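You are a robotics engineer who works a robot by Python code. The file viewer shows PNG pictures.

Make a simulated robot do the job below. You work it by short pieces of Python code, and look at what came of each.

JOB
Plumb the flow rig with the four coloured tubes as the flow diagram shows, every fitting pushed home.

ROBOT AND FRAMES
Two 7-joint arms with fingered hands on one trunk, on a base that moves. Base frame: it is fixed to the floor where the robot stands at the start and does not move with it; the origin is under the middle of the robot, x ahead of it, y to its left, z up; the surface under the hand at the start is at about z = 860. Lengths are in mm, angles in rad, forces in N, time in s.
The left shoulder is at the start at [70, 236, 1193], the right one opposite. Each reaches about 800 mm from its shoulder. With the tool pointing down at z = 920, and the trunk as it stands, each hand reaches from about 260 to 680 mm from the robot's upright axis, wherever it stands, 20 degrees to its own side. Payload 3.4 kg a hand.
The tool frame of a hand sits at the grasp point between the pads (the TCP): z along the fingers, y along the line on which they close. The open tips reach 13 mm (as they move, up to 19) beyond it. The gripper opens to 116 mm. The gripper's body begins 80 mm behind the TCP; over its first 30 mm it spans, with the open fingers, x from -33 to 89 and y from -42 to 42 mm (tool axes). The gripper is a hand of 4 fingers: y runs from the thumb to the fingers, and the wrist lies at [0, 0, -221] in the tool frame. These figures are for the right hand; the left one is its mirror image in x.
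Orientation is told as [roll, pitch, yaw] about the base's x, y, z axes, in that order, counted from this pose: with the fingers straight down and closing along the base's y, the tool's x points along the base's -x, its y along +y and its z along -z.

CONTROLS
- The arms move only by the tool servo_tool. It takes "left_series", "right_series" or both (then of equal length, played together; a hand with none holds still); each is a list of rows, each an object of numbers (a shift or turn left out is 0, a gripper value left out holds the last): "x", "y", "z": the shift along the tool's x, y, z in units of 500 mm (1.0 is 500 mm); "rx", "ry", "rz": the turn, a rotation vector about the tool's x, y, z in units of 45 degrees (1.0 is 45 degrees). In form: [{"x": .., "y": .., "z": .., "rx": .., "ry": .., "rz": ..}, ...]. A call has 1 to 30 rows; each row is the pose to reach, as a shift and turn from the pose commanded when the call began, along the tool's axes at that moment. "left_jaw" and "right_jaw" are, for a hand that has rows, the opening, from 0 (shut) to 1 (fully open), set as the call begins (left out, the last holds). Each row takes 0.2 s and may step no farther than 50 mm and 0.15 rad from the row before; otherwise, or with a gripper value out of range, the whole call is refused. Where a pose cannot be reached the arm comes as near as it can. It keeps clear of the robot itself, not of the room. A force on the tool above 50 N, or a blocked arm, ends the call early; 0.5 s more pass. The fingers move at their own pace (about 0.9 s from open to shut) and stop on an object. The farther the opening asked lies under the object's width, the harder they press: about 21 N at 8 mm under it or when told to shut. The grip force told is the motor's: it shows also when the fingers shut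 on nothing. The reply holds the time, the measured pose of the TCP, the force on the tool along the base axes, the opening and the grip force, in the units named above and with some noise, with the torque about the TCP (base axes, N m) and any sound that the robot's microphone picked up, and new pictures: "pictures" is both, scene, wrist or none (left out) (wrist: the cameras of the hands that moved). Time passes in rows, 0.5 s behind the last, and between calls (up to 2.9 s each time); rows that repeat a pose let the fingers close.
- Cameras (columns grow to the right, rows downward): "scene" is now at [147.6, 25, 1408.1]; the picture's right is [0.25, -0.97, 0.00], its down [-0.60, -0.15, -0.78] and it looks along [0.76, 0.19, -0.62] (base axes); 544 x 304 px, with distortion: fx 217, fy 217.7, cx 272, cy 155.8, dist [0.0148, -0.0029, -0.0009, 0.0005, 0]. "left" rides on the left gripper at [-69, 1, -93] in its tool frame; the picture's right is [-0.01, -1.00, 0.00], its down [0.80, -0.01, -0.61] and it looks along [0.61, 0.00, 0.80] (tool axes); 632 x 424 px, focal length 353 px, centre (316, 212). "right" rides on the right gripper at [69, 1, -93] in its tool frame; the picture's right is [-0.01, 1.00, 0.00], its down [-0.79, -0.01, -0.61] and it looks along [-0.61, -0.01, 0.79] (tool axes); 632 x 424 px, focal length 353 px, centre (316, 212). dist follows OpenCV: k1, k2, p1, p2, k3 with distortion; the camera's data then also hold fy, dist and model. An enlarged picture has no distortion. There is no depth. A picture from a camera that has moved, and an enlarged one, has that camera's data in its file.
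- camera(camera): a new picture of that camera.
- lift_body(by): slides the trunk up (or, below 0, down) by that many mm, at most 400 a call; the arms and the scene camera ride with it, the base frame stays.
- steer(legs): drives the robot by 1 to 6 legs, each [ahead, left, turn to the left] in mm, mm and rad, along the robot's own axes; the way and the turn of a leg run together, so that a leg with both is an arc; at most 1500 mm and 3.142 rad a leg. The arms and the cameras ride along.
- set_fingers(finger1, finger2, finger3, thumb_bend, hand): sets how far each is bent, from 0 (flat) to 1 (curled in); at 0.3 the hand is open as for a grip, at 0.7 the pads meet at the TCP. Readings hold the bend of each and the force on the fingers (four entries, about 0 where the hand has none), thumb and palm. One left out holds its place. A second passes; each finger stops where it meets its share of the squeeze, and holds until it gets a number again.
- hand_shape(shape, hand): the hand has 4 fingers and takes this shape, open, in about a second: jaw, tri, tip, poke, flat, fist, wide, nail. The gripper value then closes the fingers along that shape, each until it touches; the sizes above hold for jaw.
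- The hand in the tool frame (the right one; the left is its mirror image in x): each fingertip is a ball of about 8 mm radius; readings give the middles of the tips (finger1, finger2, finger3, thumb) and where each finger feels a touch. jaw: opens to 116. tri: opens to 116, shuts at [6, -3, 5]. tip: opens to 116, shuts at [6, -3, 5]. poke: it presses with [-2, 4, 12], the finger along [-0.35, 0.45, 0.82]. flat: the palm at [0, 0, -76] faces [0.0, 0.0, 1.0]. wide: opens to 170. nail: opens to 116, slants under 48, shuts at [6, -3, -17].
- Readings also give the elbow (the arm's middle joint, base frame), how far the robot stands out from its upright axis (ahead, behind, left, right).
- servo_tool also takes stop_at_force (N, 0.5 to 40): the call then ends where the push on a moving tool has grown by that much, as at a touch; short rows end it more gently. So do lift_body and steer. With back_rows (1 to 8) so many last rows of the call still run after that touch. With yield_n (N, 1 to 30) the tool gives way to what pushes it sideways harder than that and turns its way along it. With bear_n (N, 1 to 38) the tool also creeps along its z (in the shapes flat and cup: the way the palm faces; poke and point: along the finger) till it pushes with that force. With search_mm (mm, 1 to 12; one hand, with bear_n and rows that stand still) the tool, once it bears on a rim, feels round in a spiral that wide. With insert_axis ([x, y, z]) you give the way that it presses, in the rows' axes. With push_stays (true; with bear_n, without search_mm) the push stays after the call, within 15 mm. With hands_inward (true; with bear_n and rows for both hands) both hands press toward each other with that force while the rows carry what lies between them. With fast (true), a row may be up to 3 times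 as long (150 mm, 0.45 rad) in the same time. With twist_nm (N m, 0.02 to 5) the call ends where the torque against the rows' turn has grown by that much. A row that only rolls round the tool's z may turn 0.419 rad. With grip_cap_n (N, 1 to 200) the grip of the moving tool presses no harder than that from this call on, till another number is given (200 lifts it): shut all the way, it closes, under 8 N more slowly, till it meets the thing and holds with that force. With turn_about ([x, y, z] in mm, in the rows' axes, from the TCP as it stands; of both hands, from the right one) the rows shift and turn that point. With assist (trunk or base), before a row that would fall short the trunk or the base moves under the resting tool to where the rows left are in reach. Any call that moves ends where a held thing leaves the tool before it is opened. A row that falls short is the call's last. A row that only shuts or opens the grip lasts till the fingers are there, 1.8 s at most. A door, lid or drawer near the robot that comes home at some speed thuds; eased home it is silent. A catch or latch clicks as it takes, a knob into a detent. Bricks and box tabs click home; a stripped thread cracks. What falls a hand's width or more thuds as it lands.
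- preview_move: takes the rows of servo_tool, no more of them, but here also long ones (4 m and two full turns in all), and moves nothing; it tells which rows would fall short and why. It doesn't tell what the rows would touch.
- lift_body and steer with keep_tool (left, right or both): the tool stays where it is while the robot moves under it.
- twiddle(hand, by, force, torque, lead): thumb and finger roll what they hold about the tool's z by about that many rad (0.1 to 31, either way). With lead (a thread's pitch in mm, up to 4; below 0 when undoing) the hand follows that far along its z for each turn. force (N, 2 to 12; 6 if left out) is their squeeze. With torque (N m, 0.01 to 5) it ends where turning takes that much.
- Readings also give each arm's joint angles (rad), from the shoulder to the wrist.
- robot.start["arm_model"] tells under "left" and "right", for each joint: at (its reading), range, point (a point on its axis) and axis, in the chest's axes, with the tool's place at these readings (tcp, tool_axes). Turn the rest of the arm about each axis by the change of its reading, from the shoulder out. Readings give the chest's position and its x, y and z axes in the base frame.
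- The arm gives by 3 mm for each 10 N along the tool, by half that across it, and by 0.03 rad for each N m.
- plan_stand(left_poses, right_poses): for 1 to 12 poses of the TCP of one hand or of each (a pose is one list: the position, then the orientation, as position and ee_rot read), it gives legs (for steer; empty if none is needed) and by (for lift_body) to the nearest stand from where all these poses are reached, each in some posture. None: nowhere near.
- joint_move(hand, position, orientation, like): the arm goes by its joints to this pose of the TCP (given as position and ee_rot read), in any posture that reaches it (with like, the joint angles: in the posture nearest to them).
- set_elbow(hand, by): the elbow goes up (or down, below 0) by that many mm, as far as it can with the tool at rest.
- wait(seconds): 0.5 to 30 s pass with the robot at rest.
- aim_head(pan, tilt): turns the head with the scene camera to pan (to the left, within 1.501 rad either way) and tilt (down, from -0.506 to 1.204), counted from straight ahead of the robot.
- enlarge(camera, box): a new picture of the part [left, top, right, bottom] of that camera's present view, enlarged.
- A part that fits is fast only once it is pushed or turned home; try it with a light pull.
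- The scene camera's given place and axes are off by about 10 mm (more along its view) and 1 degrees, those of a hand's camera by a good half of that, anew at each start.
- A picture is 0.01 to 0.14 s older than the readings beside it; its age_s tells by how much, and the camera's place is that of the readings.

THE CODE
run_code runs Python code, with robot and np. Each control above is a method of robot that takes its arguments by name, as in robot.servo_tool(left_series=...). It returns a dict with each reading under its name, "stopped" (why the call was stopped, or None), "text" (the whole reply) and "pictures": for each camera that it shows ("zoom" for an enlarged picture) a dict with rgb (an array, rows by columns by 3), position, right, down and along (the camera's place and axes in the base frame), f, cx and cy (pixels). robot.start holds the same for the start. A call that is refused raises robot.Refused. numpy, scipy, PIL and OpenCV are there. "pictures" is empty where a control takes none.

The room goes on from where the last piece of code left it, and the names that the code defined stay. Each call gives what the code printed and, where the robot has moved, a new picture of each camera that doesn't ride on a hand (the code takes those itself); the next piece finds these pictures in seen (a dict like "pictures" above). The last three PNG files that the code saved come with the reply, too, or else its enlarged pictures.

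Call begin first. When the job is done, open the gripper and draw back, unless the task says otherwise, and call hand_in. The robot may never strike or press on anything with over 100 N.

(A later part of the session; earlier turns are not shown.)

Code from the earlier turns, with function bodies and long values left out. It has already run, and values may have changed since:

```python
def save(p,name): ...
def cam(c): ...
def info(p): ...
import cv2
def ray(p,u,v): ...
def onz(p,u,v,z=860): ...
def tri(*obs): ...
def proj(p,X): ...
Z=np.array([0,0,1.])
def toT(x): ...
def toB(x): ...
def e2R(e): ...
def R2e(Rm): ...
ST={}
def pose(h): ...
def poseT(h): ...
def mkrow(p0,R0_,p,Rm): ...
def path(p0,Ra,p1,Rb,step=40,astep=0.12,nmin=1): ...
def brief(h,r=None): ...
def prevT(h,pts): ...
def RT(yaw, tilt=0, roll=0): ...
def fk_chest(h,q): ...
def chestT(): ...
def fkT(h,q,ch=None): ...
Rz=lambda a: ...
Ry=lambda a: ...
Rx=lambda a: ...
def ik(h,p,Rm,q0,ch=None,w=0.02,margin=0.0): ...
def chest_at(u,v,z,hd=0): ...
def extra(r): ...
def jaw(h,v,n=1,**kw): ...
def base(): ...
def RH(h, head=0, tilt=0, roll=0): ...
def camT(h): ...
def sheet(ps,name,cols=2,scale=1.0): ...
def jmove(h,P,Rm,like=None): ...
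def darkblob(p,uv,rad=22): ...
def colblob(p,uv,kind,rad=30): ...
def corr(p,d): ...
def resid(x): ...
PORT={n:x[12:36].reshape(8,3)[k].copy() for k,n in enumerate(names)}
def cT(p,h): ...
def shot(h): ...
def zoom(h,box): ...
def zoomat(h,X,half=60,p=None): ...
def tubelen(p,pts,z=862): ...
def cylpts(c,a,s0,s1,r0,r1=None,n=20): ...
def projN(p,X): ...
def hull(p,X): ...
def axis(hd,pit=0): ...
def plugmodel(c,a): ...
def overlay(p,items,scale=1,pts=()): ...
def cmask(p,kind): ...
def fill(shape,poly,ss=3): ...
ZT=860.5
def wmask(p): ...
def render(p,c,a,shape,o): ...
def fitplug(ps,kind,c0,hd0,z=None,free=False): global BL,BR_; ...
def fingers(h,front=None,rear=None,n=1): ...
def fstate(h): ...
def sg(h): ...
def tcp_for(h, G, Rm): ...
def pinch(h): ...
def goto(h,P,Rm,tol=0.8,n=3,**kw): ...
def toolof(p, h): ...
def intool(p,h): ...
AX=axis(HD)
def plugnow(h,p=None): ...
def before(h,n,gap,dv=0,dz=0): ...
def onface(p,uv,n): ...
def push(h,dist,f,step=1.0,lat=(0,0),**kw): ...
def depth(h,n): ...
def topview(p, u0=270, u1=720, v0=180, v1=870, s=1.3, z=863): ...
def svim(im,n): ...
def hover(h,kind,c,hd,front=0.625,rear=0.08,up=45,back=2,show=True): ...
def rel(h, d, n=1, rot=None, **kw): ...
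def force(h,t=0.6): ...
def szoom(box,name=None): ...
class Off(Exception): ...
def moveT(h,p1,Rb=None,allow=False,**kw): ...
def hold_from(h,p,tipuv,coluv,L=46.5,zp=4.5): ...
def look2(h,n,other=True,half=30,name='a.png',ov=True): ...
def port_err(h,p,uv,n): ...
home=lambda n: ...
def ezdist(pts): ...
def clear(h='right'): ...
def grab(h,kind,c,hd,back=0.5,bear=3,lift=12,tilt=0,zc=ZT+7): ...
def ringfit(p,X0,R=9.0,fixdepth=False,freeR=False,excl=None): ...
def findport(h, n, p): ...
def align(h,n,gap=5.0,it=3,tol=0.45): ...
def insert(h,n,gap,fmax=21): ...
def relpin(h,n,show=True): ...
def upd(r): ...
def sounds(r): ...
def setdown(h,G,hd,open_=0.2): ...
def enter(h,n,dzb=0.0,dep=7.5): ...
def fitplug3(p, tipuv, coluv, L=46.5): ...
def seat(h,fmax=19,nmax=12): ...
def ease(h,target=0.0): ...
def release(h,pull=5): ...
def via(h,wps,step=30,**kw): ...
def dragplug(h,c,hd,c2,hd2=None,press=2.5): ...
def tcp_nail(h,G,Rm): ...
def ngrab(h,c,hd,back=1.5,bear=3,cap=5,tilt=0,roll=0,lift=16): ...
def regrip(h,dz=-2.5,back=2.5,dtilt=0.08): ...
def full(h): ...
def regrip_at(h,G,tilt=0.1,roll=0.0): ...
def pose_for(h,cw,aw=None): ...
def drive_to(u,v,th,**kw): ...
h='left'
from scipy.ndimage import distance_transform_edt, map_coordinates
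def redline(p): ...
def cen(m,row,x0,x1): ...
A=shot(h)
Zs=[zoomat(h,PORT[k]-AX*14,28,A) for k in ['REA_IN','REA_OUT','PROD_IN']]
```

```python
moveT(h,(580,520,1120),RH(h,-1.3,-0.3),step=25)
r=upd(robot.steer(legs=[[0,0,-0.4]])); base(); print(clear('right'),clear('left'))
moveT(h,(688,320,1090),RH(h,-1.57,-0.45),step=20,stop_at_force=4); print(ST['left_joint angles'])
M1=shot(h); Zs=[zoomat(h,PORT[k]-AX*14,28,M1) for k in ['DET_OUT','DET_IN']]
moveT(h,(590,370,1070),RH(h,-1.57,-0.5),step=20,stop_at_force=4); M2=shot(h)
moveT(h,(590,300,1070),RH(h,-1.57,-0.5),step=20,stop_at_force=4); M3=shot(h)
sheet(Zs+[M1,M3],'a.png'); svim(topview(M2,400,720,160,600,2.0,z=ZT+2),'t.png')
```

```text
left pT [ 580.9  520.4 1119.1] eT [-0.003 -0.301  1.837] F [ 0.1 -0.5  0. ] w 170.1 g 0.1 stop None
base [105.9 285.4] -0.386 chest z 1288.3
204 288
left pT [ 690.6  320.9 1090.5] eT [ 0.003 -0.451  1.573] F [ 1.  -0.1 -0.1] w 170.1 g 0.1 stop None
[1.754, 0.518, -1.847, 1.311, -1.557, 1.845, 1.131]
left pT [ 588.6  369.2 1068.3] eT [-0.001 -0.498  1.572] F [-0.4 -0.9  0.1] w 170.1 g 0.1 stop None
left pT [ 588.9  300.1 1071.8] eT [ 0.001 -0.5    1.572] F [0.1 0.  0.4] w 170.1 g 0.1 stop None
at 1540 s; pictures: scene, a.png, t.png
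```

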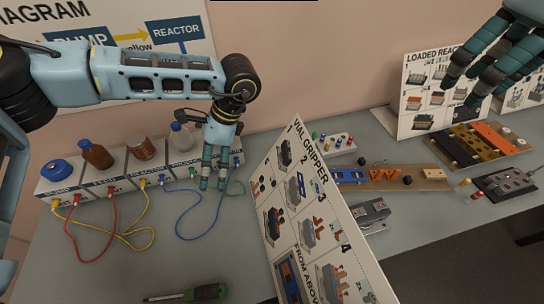

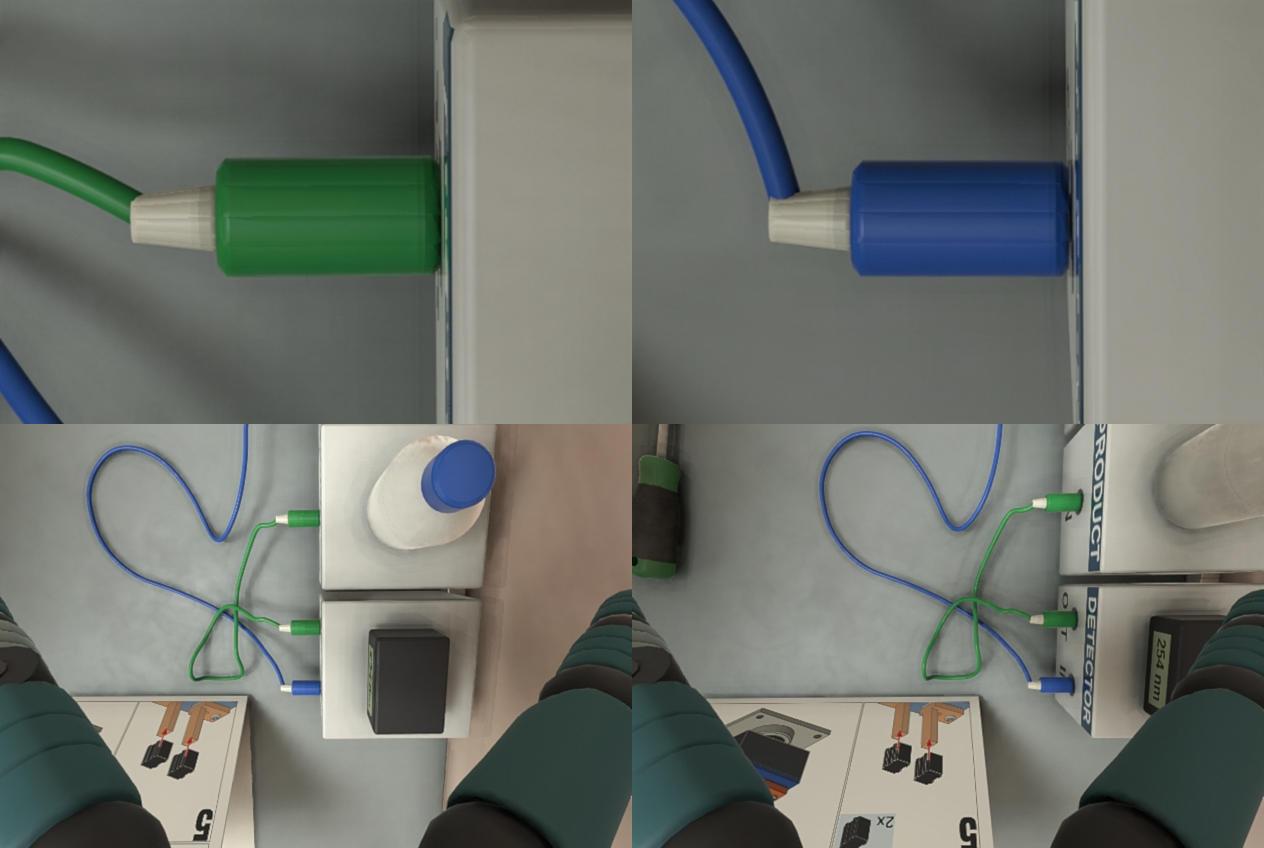

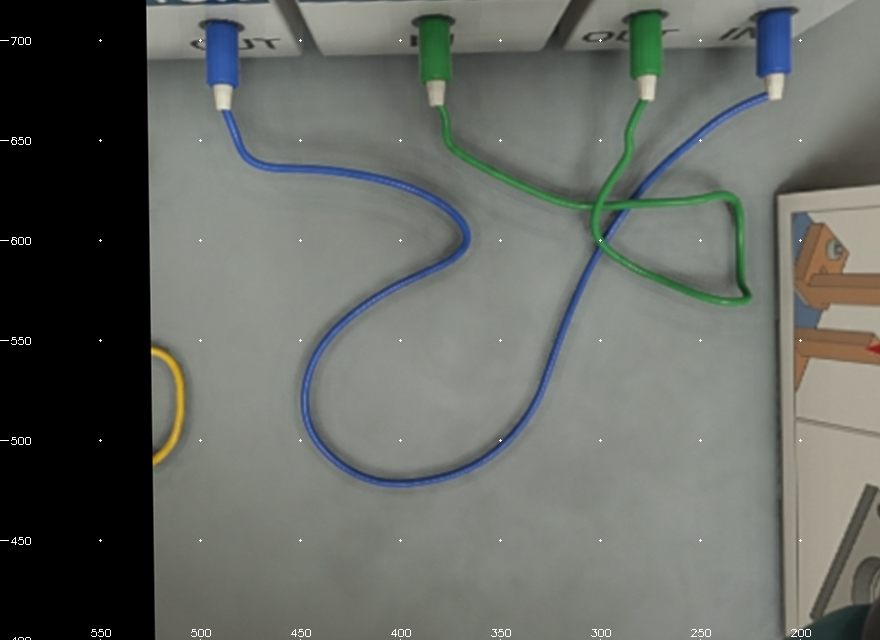

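```python
print('corner1',tri((M1,192,255),(M3,292,252)))
print('corner2',tri((M1,242,252),(M3,345,251)))
print('top',tri((M1,228,182),(M3,338,176)))
# heights along the green by ray scan
def scan(p1,uv,others,kind):
    best=[]
    ds=[]
    for p in others:
        m=cmask(p,kind)>0.5; ds.append((p,distance_transform_edt(m)-distance_transform_edt(~m)))
    for z in np.arange(860,915,0.5):
        X=onz(p1,*uv,z); s=0
        for p,d in ds:
            q=proj(p,X); s+=map_coordinates(d,[[q[1]-.5],[q[0]-.5]],order=1,cval=-99)[0]
        best.append((s,z,X))
    b=max(best,key=lambda t:t[0]); return np.round(b[2],1),round(b[0],1)
m=cmask(M3,'green')>0.5
for row in [185,200,215,230,245]:
    for xr in [(285,335),(338,355)]:
        c_=cen(m,row,*xr)
        if c_: print(row,round(c_),scan(M3,(c_,row+.5),[M1,M2],'green'))
for col in [305,320,335]:
    ys=np.where(m[246:262,col])[0]
    if len(ys): print('col',col,scan(M3,(col+.5,246+ys.mean()+.5),[M1,M2],'green'))
z=zoom(h,[260,130,440,290]); save(z,'z.png')
```

```text
corner1 (array([572.424, 234.82 , 882.822]), [1.1, 1.1])
corner2 (array([620.504, 236.551, 879.982]), [0.1, 0.1])
top (array([611.724, 305.76 , 889.948]), [0.4, 0.4])
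185 318 (array([595.7, 294.8, 860.5]), np.float64(3.2))
185 343 (array([617.1, 296.6, 881. ]), np.float64(3.2))
200 309 (array([586.9, 280.4, 860. ]), np.float64(0.7))
200 344 (array([617.8, 283.8, 886. ]), np.float64(3.1))
215 302 (array([580.4, 266.4, 863.5]), np.float64(0.7))
215 344 (array([617.7, 271.4, 891.5]), np.float64(3.0))
230 295 (array([574.6, 254.9, 878.5]), np.float64(0.2))
230 346 (array([619.6, 258.5, 893. ]), np.float64(2.9))
245 292 (array([571.8, 242.2, 883.5]), np.float64(0.9))
245 346 (array([621.2, 242. , 880.5]), np.float64(1.1))
col 305 (array([584. , 228.6, 860.5]), np.float64(1.9))
col 320 (array([598.4, 231.3, 870. ]), np.float64(-0.4))
col 335 (array([613.1, 230. , 861. ]), np.float64(3.3))
at 1540 s; pictures: z.png
```

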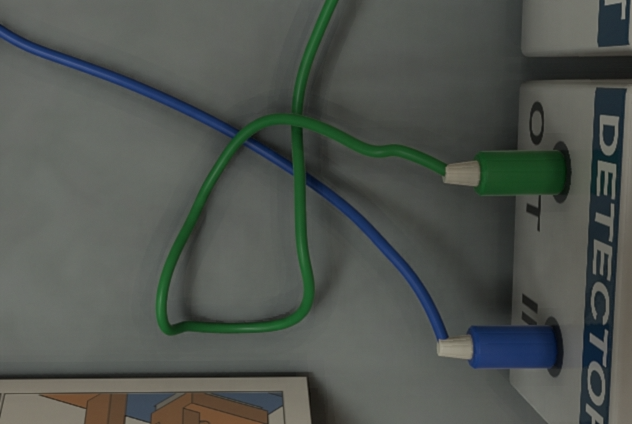

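```python
upd(robot.hand_shape(shape='jaw',hand=h)); jaw(h,0.35,n=4)
Rm=RH(h,-1.9)
moveT(h,(600,265,975),Rm,step=15,stop_at_force=4); V1=shot(h); print(ST['left_joint angles'],clear('left'))
moveT(h,(560,275,975),Rm,step=15,stop_at_force=4); V2=shot(h)
sheet([V1,V2],'a.png')
```

```text
left pT [ 588.9  300.1 1071.8] eT [ 0.001 -0.5    1.572] F [ 0.4  0.4 -1. ] w 40.4 g 0.0 stop None
left pT [599.5 265.8 975. ] eT [-0.001 -0.005  1.239] F [0.3 0.1 0.3] w 40.8 g 0.1 stop None
[1.618, 0.735, -1.927, 1.782, -1.607, 1.248, 1.1] 213
left pT [562.4 273.5 974. ] eT [-0.003  0.005  1.238] F [ 1.2 -0.1  0.1] w 40.8 g 0.0 stop None
at 1550 s; pictures: scene, a.png
```

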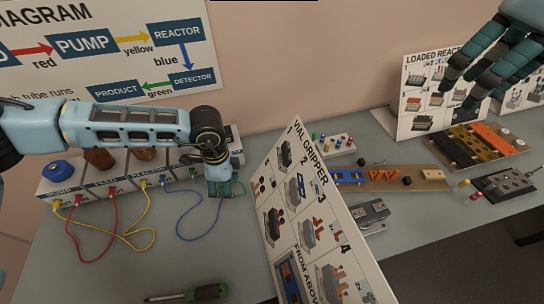

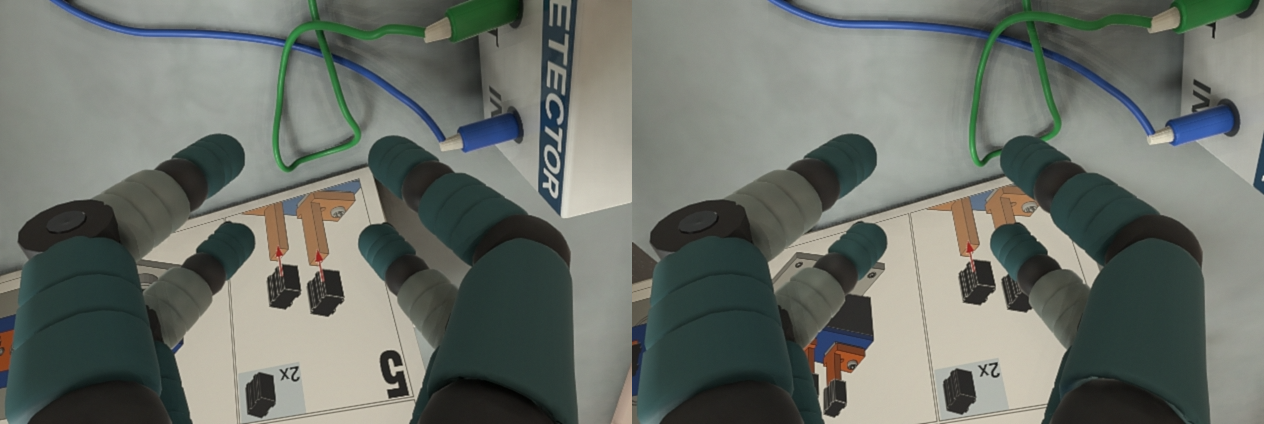

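```python
m=cmask(V1,'green')>0.5
for row in [40,55,75,100,125,150,162]:
    c_=cen(m,row,265,305)
    if c_: print(row,round(c_),scan(V1,(c_,row+.5),[V2,M1,M3],'green'))
for row in [60,90,120]:
    c_=cen(m,row,318,370)
    if c_: print('PRODleg',row,round(c_),scan(V1,(c_,row+.5),[V2,M1,M3],'green'))
```

```text
40 291 (array([601.5, 299.3, 871. ]), np.float64(7.0))
55 286 (array([594.6, 291.3, 860.5]), np.float64(4.8))
75 282 (array([588.6, 281.7, 860. ]), np.float64(4.4))
100 280 (array([582. , 268.4, 860. ]), np.float64(4.3))
125 276 (array([576.6, 258.1, 870.5]), np.float64(4.3))
150 276 (array([572.2, 245.8, 877.5]), np.float64(4.1))
162 291 (array([574.4, 228.5, 864. ]), np.float64(-1.4))
PRODleg 60 329 (array([617.8, 286.2, 881. ]), np.float64(5.5))
PRODleg 90 338 (array([618. , 272.5, 888. ]), np.float64(4.3))
PRODleg 120 350 (array([620.1, 254.5, 887.5]), np.float64(4.4))
at 1550 s; pictures: none, as the robot has not moved
```

```python
jaw(h,0.19,n=3)
hd=-1.95; Rm=RH(h,hd); P=tcp_for(h,[574.5,251,869.8],Rm)
goto(h,P+[0,0,35],Rm,step=12,stop_at_force=3)
goto(h,P+[0,0,6],Rm,step=6,stop_at_force=3)
r=rel(h,[0,0,-8],4,stop_at_force=2.5); brief(h,r); B0=shot(h)
r=upd(robot.servo_tool(left_series=[dict(z=0)]*7,left_jaw=0.0,bear_n=4)); brief(h,r); B1=zoom(h,[200,80,410,290])
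r=rel(h,[0,0,25],4,stop_at_force=4); brief(h,r); B2=zoom(h,[200,80,410,290])
sheet([B0,B1,B2,shot(h)],'a.png')
```

```text
left pT [562.6 274.  973.5] eT [-0.002  0.006  1.239] F [-0.1  0.5 -0.5] w 20.8 g 0.0 stop None
left pT [580.1 268.5 910.5] eT [ 0.004 -0.007  1.195] F [-0.6 -0.2 -0.2] w 21.2 g 0.0 stop None
left pT [581.3 269.5 879.9] eT [-0.007  0.002  1.194] F [-0.5  0.3  0.9] w 21.2 g 0.0 stop None
left pT [581.  268.5 874. ] eT [-0.007  0.001  1.194] F [0.1 0.1 0.3] w 21.6 g 0.1 stop stopped in row 4 (left hand): the force on the tool changed by as much as was asked; the commanded pose now lies on the row's line, as far along as the tool got
left pT [579.7 270.2 873.9] eT [-0.007  0.001  1.194] F [-0.   1.3  3.8] w 0.0 g 21.4 stop None
left pT [579.8 269.  899.9] eT [-0.007  0.002  1.195] F [ 0.8 -0.4 -0.2] w 0.0 g 20.4 stop None
at 1562 s; pictures: scene, a.png
```

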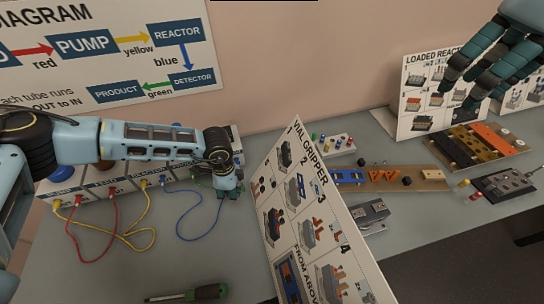

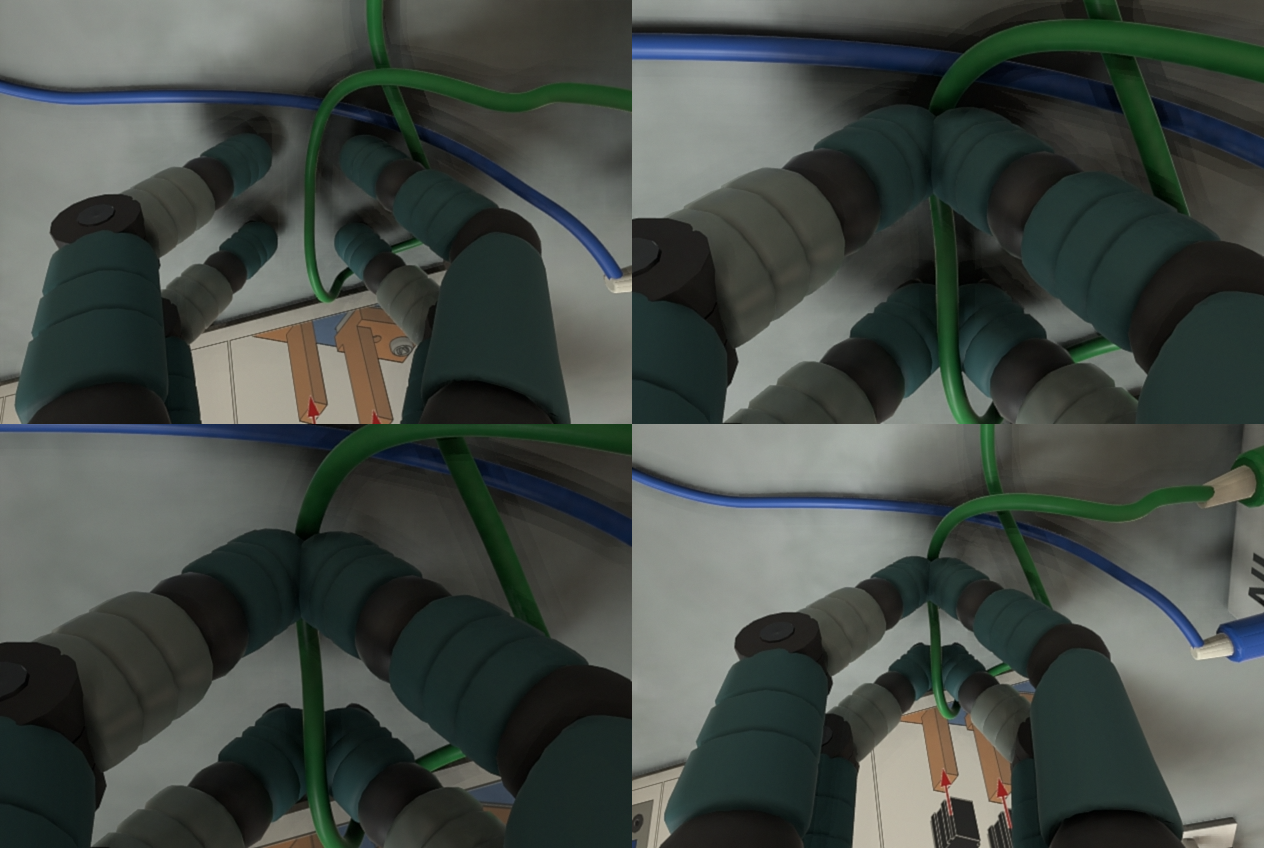

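```python
Rm=RH(h,-1.7)
r=via(h,[((595,255,950),RH(h,-1.9)),((635,222,960),Rm)],step=8,stop_at_force=3); B0=shot(h)
if not r['stopped']: r=via(h,[((668,203,952),RH(h,-1.57))],step=5,stop_at_force=3)
print(force(h),ST['left_joint angles'],clear('left'))
sheet([B0,shot(h),szoom([150,110,300,230])],'a.png')
```

```text
left pT [634.8 222.5 958.7] eT [0.004 0.    1.433] F [ 1.1 -0.2 -0.3] w 0.0 g 21.4 stop None
left pT [670.  201.5 953.5] eT [-0.005 -0.002  1.579] F [0.1 0.7 0.2] w 0.0 g 20.7 stop None
[0.152 0.396 0.1  ] [1.499, 0.431, -1.848, 1.248, -1.545, 1.257, 1.215] 157
at 1570 s; pictures: scene, a.png
```

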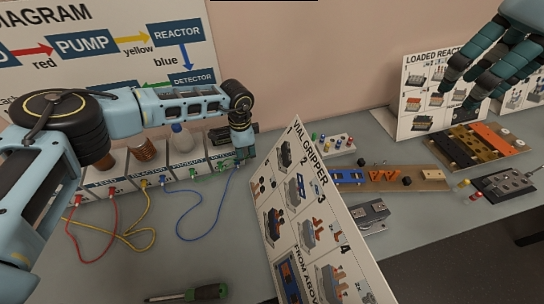

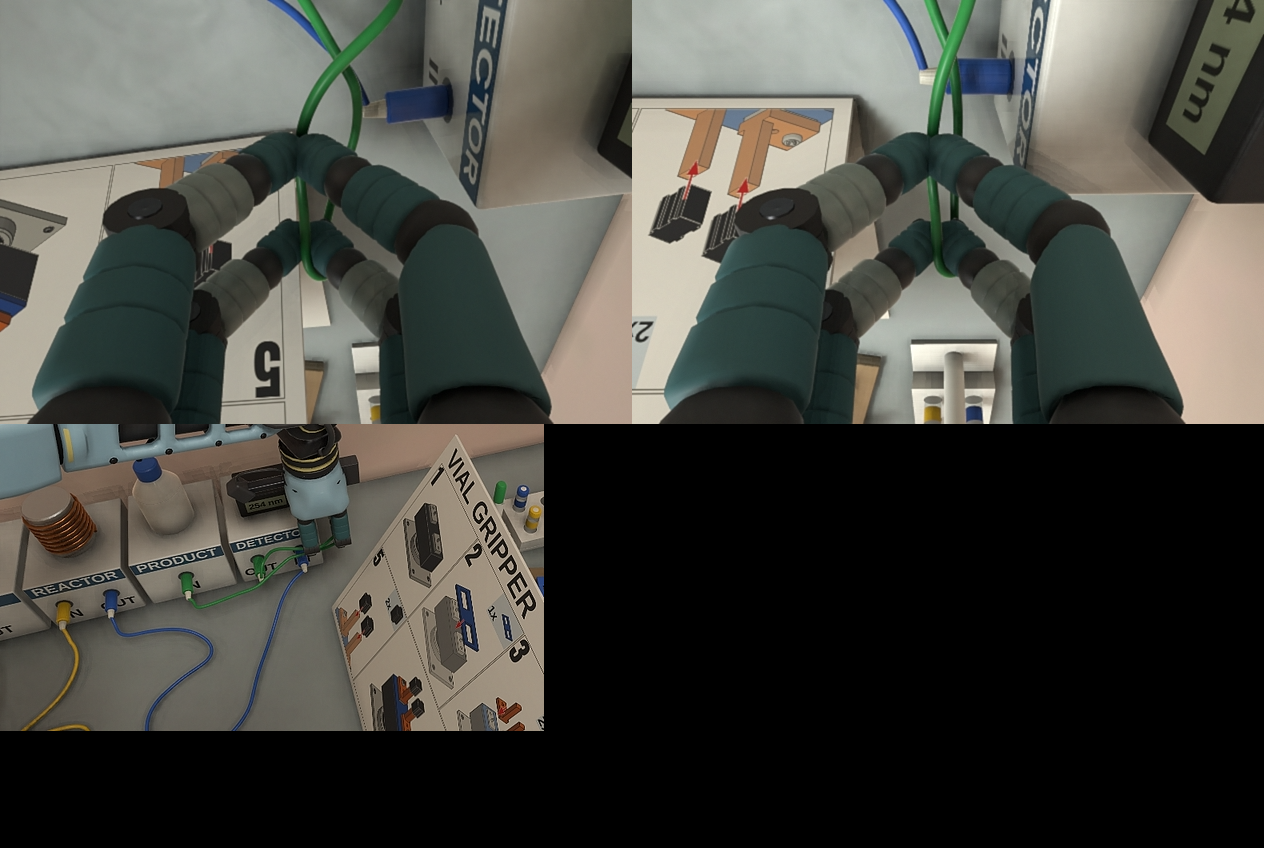

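```python
r=via(h,[((674,186,950),RH(h,-1.5))],step=4,stop_at_force=2.5); print(force(h,2.0))
jaw(h,0.15,n=4); B0=shot(h)
r=rel(h,[0,0,35],6,stop_at_force=3); B1=shot(h)
sheet([B0,B1,szoom([150,110,300,230])],'a.png')
```

```text
left pT [672.6 186.7 948.6] eT [ 0.003 -0.004  1.634] F [-0.6  1.9  0. ] w 0.0 g 21.1 stop None
[0.14  1.158 0.   ]
left pT [672.6 185.5 949. ] eT [ 0.001 -0.002  1.636] F [-4.6  1.5  1.4] w 18.5 g 0.0 stop None
at 1577 s; pictures: scene, a.png
```

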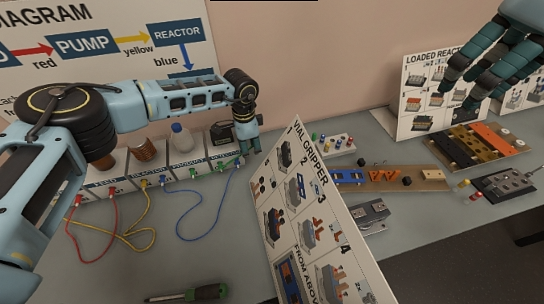

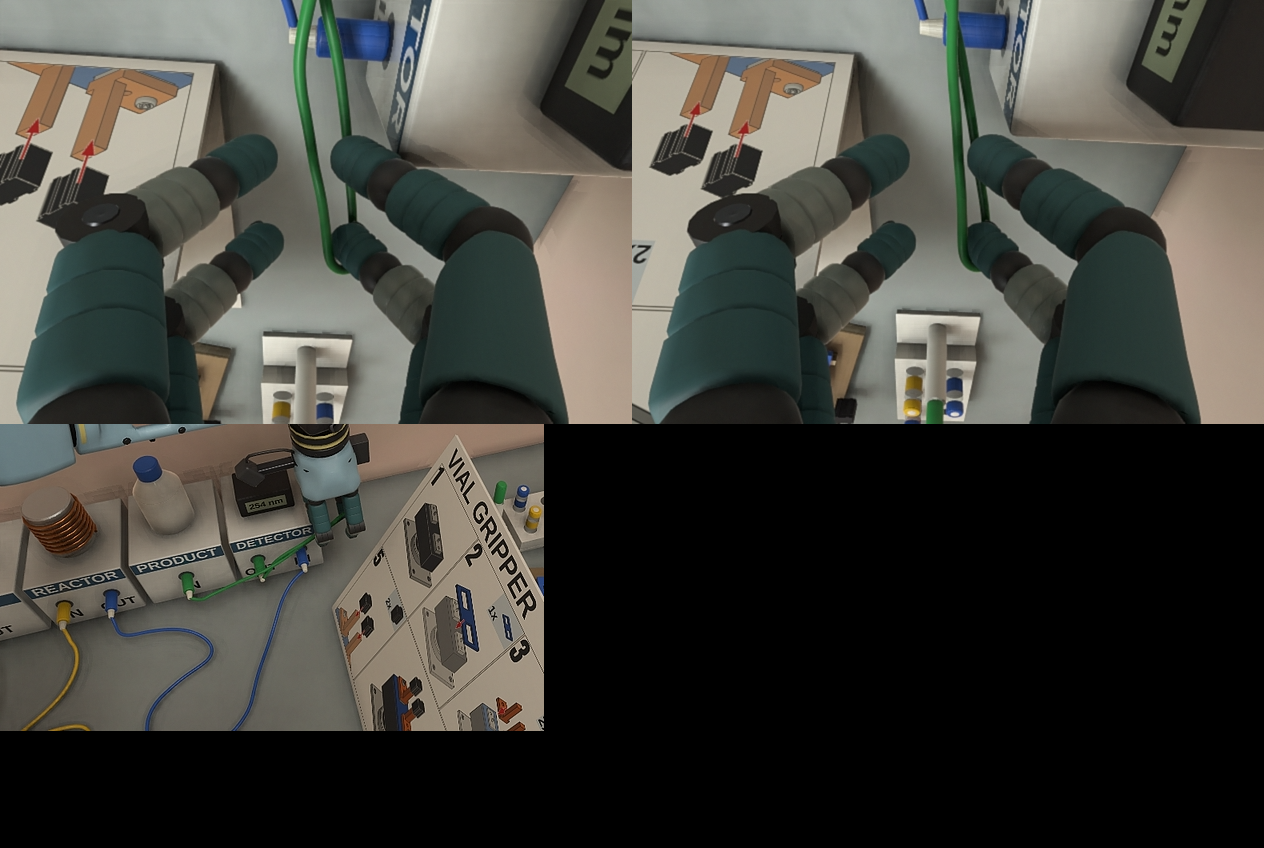

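```python
r=rel(h,[2,6,-8],3,stop_at_force=3)
jaw(h,0.5,n=5); B0=shot(h)
sheet([B0,szoom([150,110,300,230])],'a.png')
```

```text
left pT [676.1 193.6 966.4] eT [ 0.003 -0.001  1.634] F [-0.3 -0.8 -0.7] w 57.7 g 0.2 stop None
at 1581 s; pictures: scene, a.png
```

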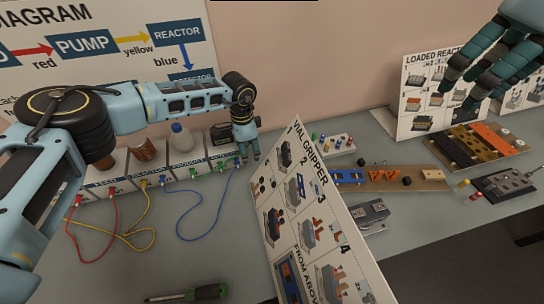

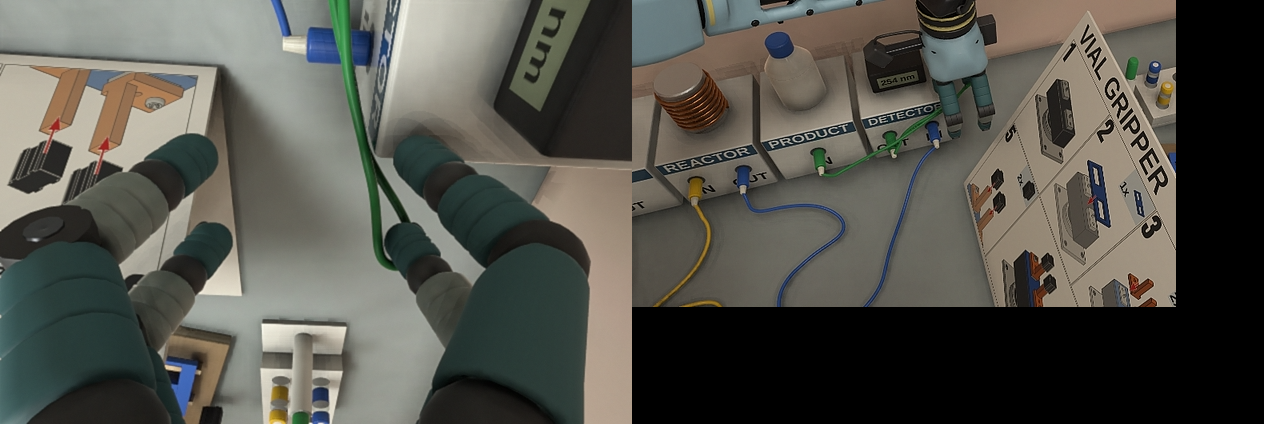

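```python
r=rel(h,[3,20,6],5,stop_at_force=3); brief(h,r); B0=shot(h)
r=rel(h,[4,8,18],5,stop_at_force=3); brief(h,r); B1=shot(h)
sheet([B0,B1,szoom([150,110,300,230])],'a.png')
```

```text
left pT [677.5 212.4 972.4] eT [ 0.003 -0.001  1.632] F [-0.4  0.8 -0.4] w 57.7 g 0.1 stop None
left pT [682.7 220.9 989.9] eT [ 0.003 -0.001  1.632] F [ 0.1  0.3 -0.5] w 57.8 g 0.1 stop None
at 1584 s; pictures: scene, a.png
```

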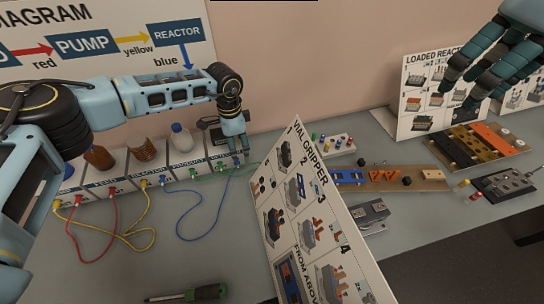

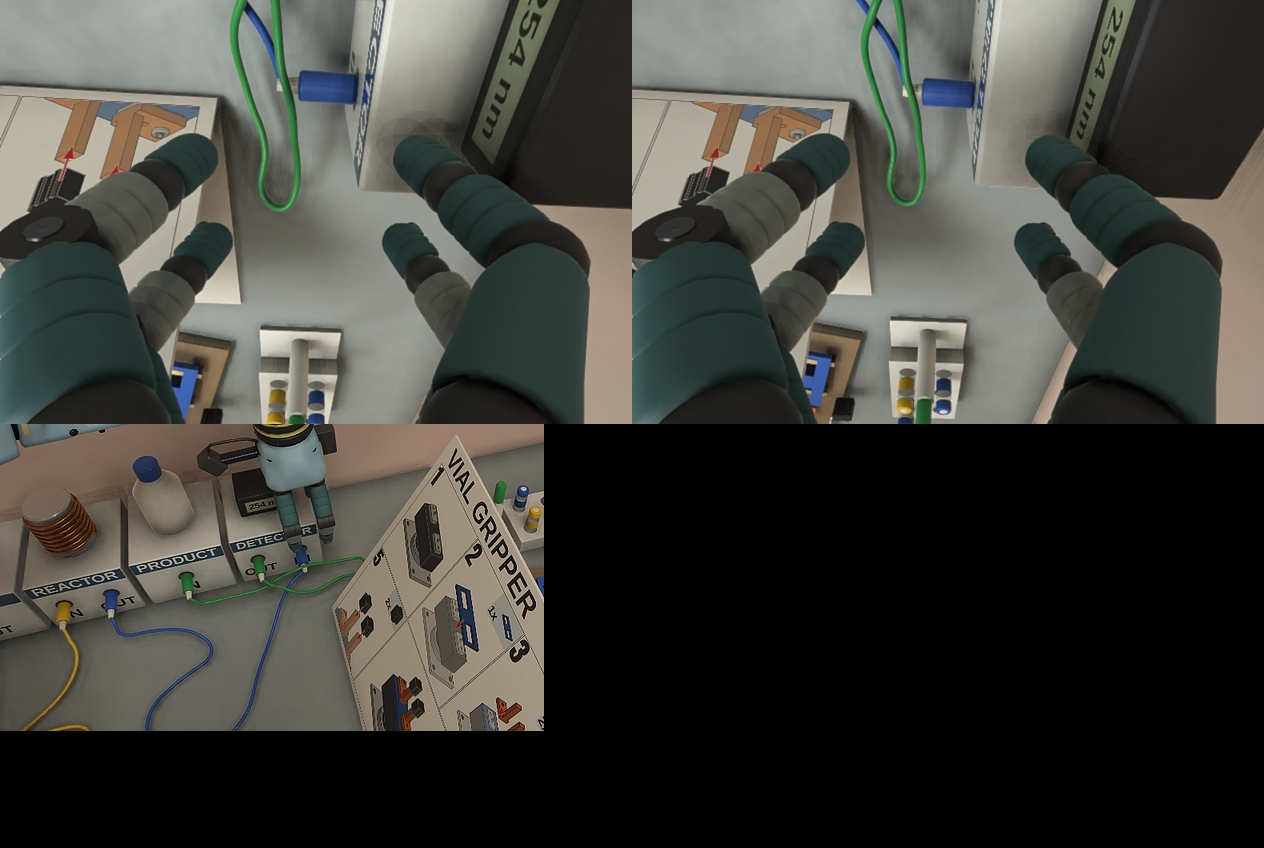

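```python
r=rel(h,[-30,0,40],4,stop_at_force=4)
jaw(h,0.25,n=2)
moveT(h,(590,330,1010),RH(h,-1.3),step=20)
moveT(h,(580,398,950),RH(h,-1.0),step=15,stop_at_force=4); A=shot(h); print(ST['left_joint angles'])
save(A,'l.png'); svim(topview(A,500,680,320,480,4,z=ZT+2),'t.png')
```

```text
left pT [ 651.5  220.8 1029.3] eT [ 0.003 -0.001  1.632] F [ 1.4 -0.1 -0.2] w 28.1 g 0.1 stop None
left pT [ 589.4  329.8 1010.8] eT [0.007 0.003 1.85 ] F [ 0.2 -0.1 -0.5] w 28.7 g 0.2 stop None
left pT [580.7 398.2 950.2] eT [-0.008  0.003  2.138] F [-0.3  0.1 -0.1] w 28.7 g 0.1 stop None
[1.524, 1.213, -1.937, 2.056, -1.798, 1.216, 1.841]
at 1594 s; pictures: scene, l.png, t.png
```

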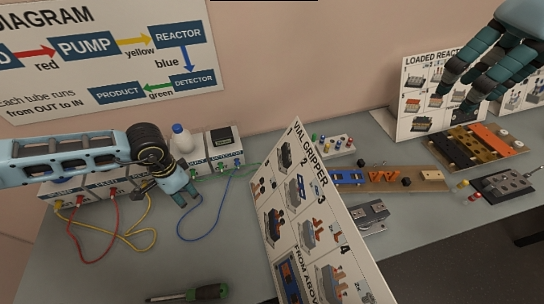

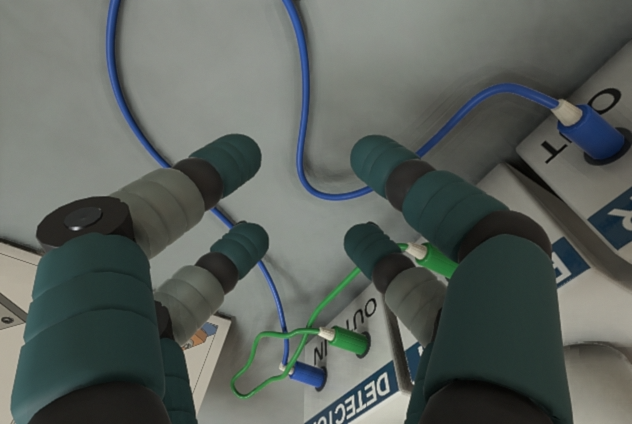

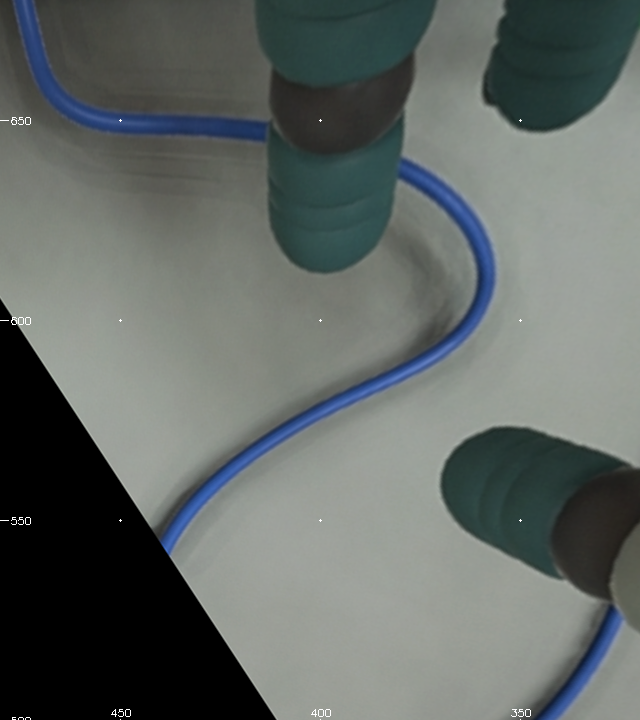

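```python
jaw(h,0.15,n=2)
hd=-1.07; Rm=RH(h,hd); P=tcp_for(h,[587,381.5,869.8],Rm)
goto(h,P+[0,0,25],Rm,step=12,stop_at_force=3)
goto(h,P+[0,0,6],Rm,step=6,stop_at_force=3)
r=rel(h,[0,0,-8],4,stop_at_force=2.5); brief(h,r); B0=shot(h)
r=upd(robot.servo_tool(left_series=[dict(z=0)]*8,left_jaw=0.0,bear_n=7)); brief(h,r); B1=zoom(h,[200,80,410,290])
r=rel(h,[0,0,35],4); brief(h,r)
sheet([B0,B1,shot(h)],'a.png')
```

```text
left pT [580.7 398.2 950.1] eT [-0.008  0.003  2.138] F [-0.3  0.1  0.8] w 16.8 g 0.0 stop None
left pT [577.4 398.9 901. ] eT [ 0.001 -0.002  2.076] F [-0.3 -0.7 -0.5] w 17.4 g 0.0 stop None
left pT [577.1 397.2 880.8] eT [-0.003  0.     2.067] F [ 0.6  0.4 -0.3] w 17.5 g 0.0 stop None
left pT [578.8 398.3 874. ] eT [-0.003  0.     2.065] F [-0.5  0.1  0.6] w 17.6 g 0.0 stop stopped in row 4 (left hand): the force on the tool changed by as much as was asked; the commanded pose now lies on the row's line, as far along as the tool got
left pT [576.  397.3 874.1] eT [-0.001  0.001  2.065] F [-3.2  0.4  6.3] w 0.0 g 20.9 stop None
left pT [576.1 398.1 905.6] eT [-0.003  0.001  2.065] F [-1.1 -0.2  1.5] w 0.0 g 21.1 stop None
at 1607 s; pictures: scene, a.png
```

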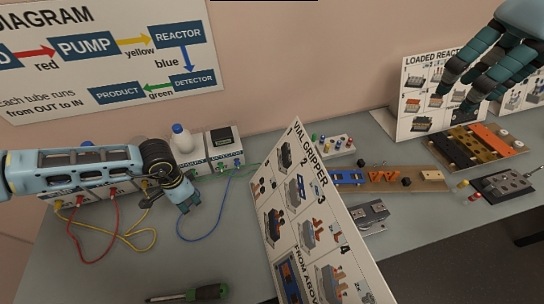

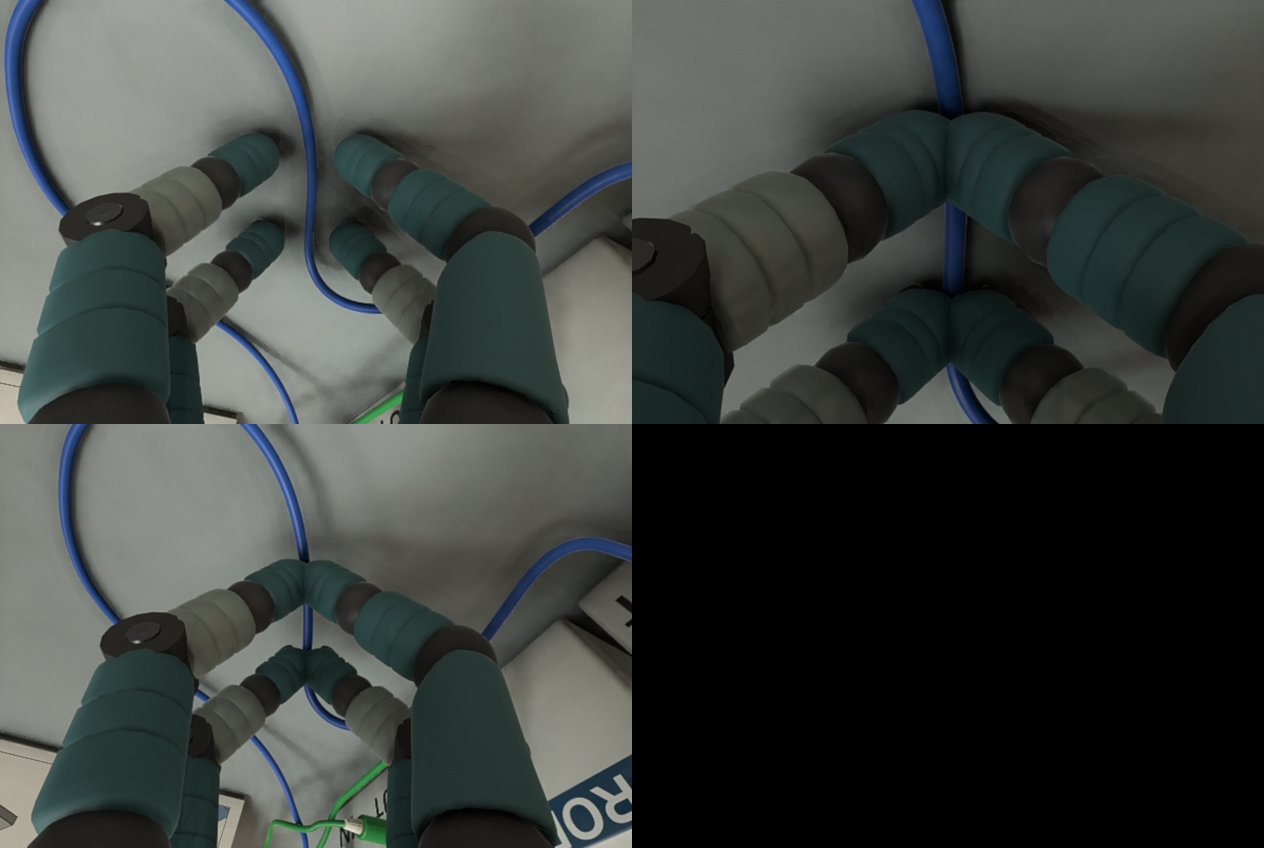

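```python
r=via(h,[((575,440,935),RH(h,-0.6)),((600,530,937),RH(h,-0.1)),((640,585,935),RH(h,0.0))],step=12); B0=szoom([60,110,280,260])
r=via(h,[((648,612,932),RH(h,0.0))],step=5,stop_at_force=2.5); print(force(h,0.5),ST['left_joint angles'])
sheet([B0,szoom([60,110,280,260]),shot(h)],'a.png')
```

```text
left pT [640.9 585.5 933.9] eT [-0.002 -0.006 -3.139] F [ 0.4 -0.6  0.9] w 0.0 g 21.0 stop None
left pT [649.6 612.4 933.1] eT [ 0.003  0.002 -3.141] F [-0.1 -0.8 -0.6] w 0.0 g 20.9 stop None
[ 0.449 -1.004 -0.9  ] [1.358, 1.557, -1.803, 1.663, -1.62, 1.124, 2.075]
at 1613 s; pictures: scene, a.png
```

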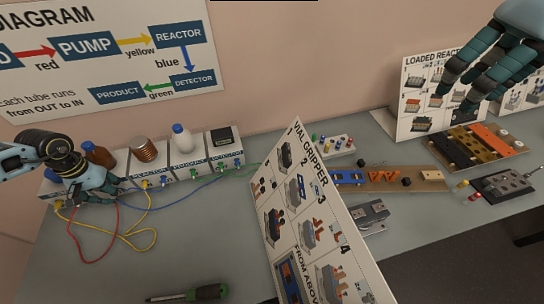

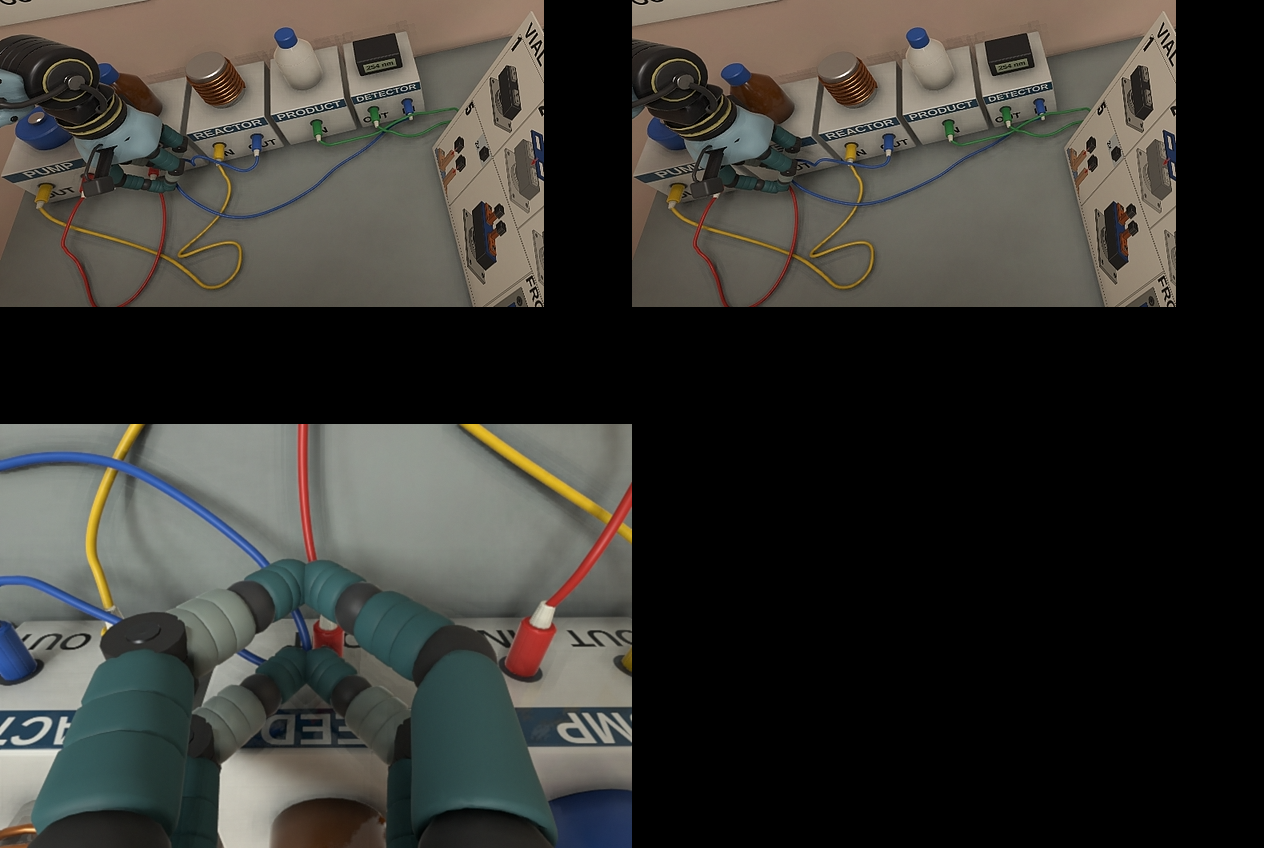

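```python
r=via(h,[((651,638,932),RH(h,0.0))],step=4,stop_at_force=2.5); print(force(h,1.0)); B0=shot(h)
jaw(h,0.2,n=4)
r=rel(h,[-6,0,40],5,stop_at_force=3); B1=shot(h)
sheet([B0,B1,szoom([60,110,280,260])],'a.png')
```

```text
left pT [649.1 633.7 932.1] eT [0.004 0.001 3.138] F [ 0.2 -1.9  0.3] w 0.0 g 20.7 stop stopped in row 7 (left hand): the force on the tool changed by as much as was asked; the commanded pose now lies on the row's line, as far along as the tool got
[-0.412 -2.265 -0.1  ]
left pT [649.4 634.1 932.1] eT [0.002 0.001 3.14 ] F [ 0.1 -0.3  0.3] w 22.9 g 0.1 stop None
at 1621 s; pictures: scene, a.png
```

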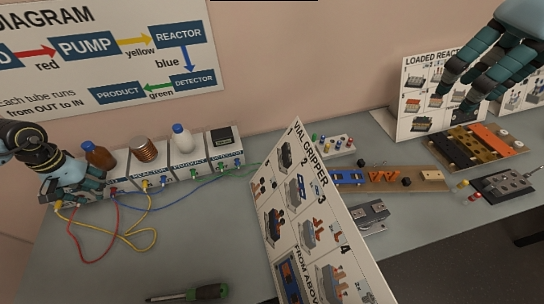

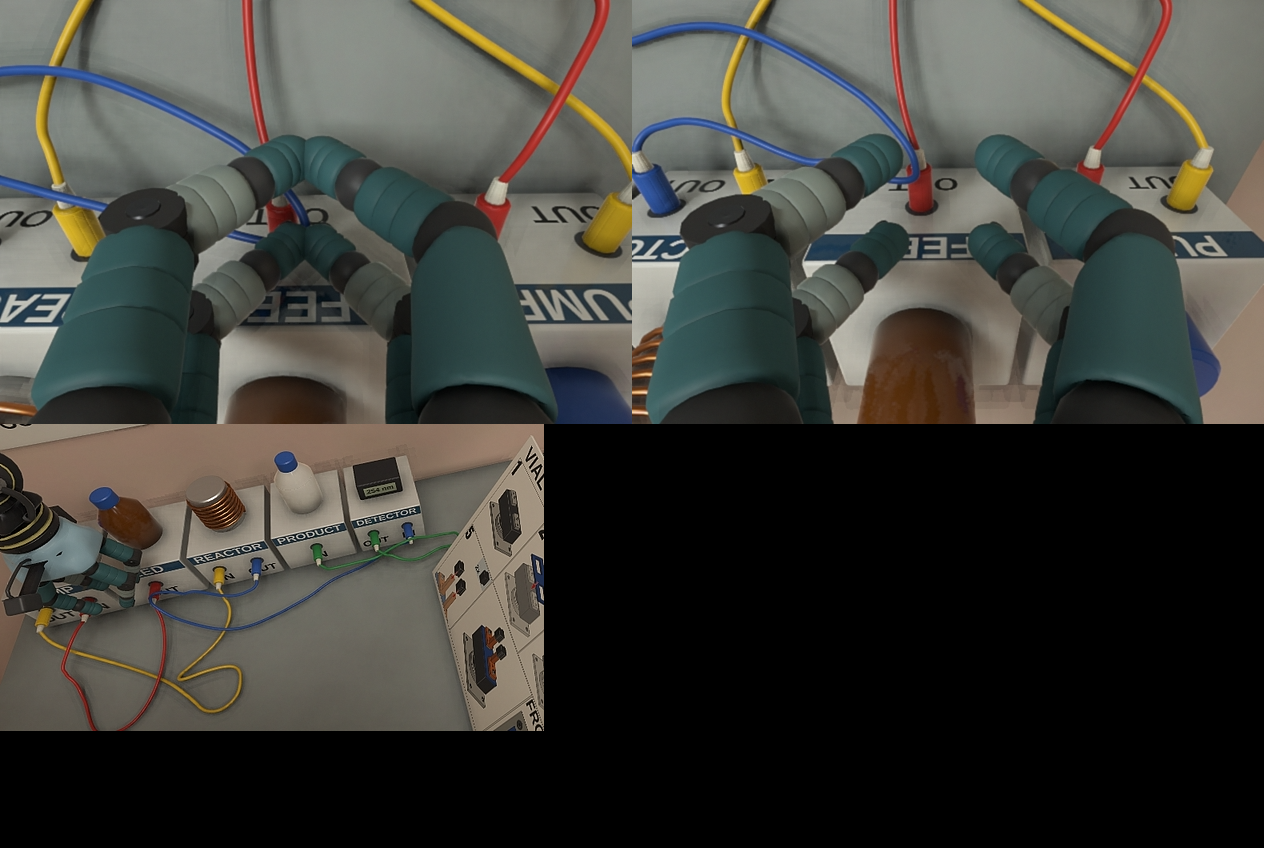

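```python
moveT(h,(600,600,1060),RH(h,-0.5,-0.1),step=20)
upd(robot.hand_shape(shape='wide',hand=h))
moveT(h,(600,420,1090),RH(h,-1.57,-0.5),step=25); M1=shot(h)
moveT(h,(660,420,1110),RH(h,-1.57,-0.5),step=25); M2=shot(h)
moveT(h,(620,270,1090),RH(h,-1.57,-0.5),step=25); M3=shot(h)
def withfoot(im,u0,u1,v0,v1,s,du=-35):
    im=im.copy()
    pts=np.array([(450,45),(477,463),(668,450),(643,31)],float)+[du,0]
    q=np.array([[(v1-v)*s,(u1-u)*s] for u,v in pts]).astype(np.int32)
    cv2.polylines(im,[q],True,(255,0,255),1); return im
svim(withfoot(topview(M1,400,720,160,660,2.0,z=ZT+2),400,720,160,660,2.0),'t.png')
svim(withfoot(topview(M3,400,720,60,480,2.0,z=ZT+2),400,720,60,480,2.0),'t2.png')
sheet([M1,M2],'a.png')
```

```text
left pT [ 600.5  601.8 1059.2] eT [-0.006 -0.1    2.644] F [ 0.4  0.2 -0.1] w 22.9 g 0.1 stop None
left pT [ 599.7  417.2 1089.7] eT [-0.004 -0.496  1.571] F [-0.2 -0.8 -0.4] w 170.1 g 0.0 stop None
left pT [ 658.   418.  1112.8] eT [ 0.002 -0.498  1.568] F [-0.4 -0.2  0.3] w 170.1 g 0.0 stop None
left pT [ 620.5  271.3 1089.3] eT [ 0.    -0.505  1.57 ] F [-0.1 -0.3  0. ] w 170.1 g 0.1 stop None
at 1630 s; pictures: scene, t.png, t2.png, a.png
```

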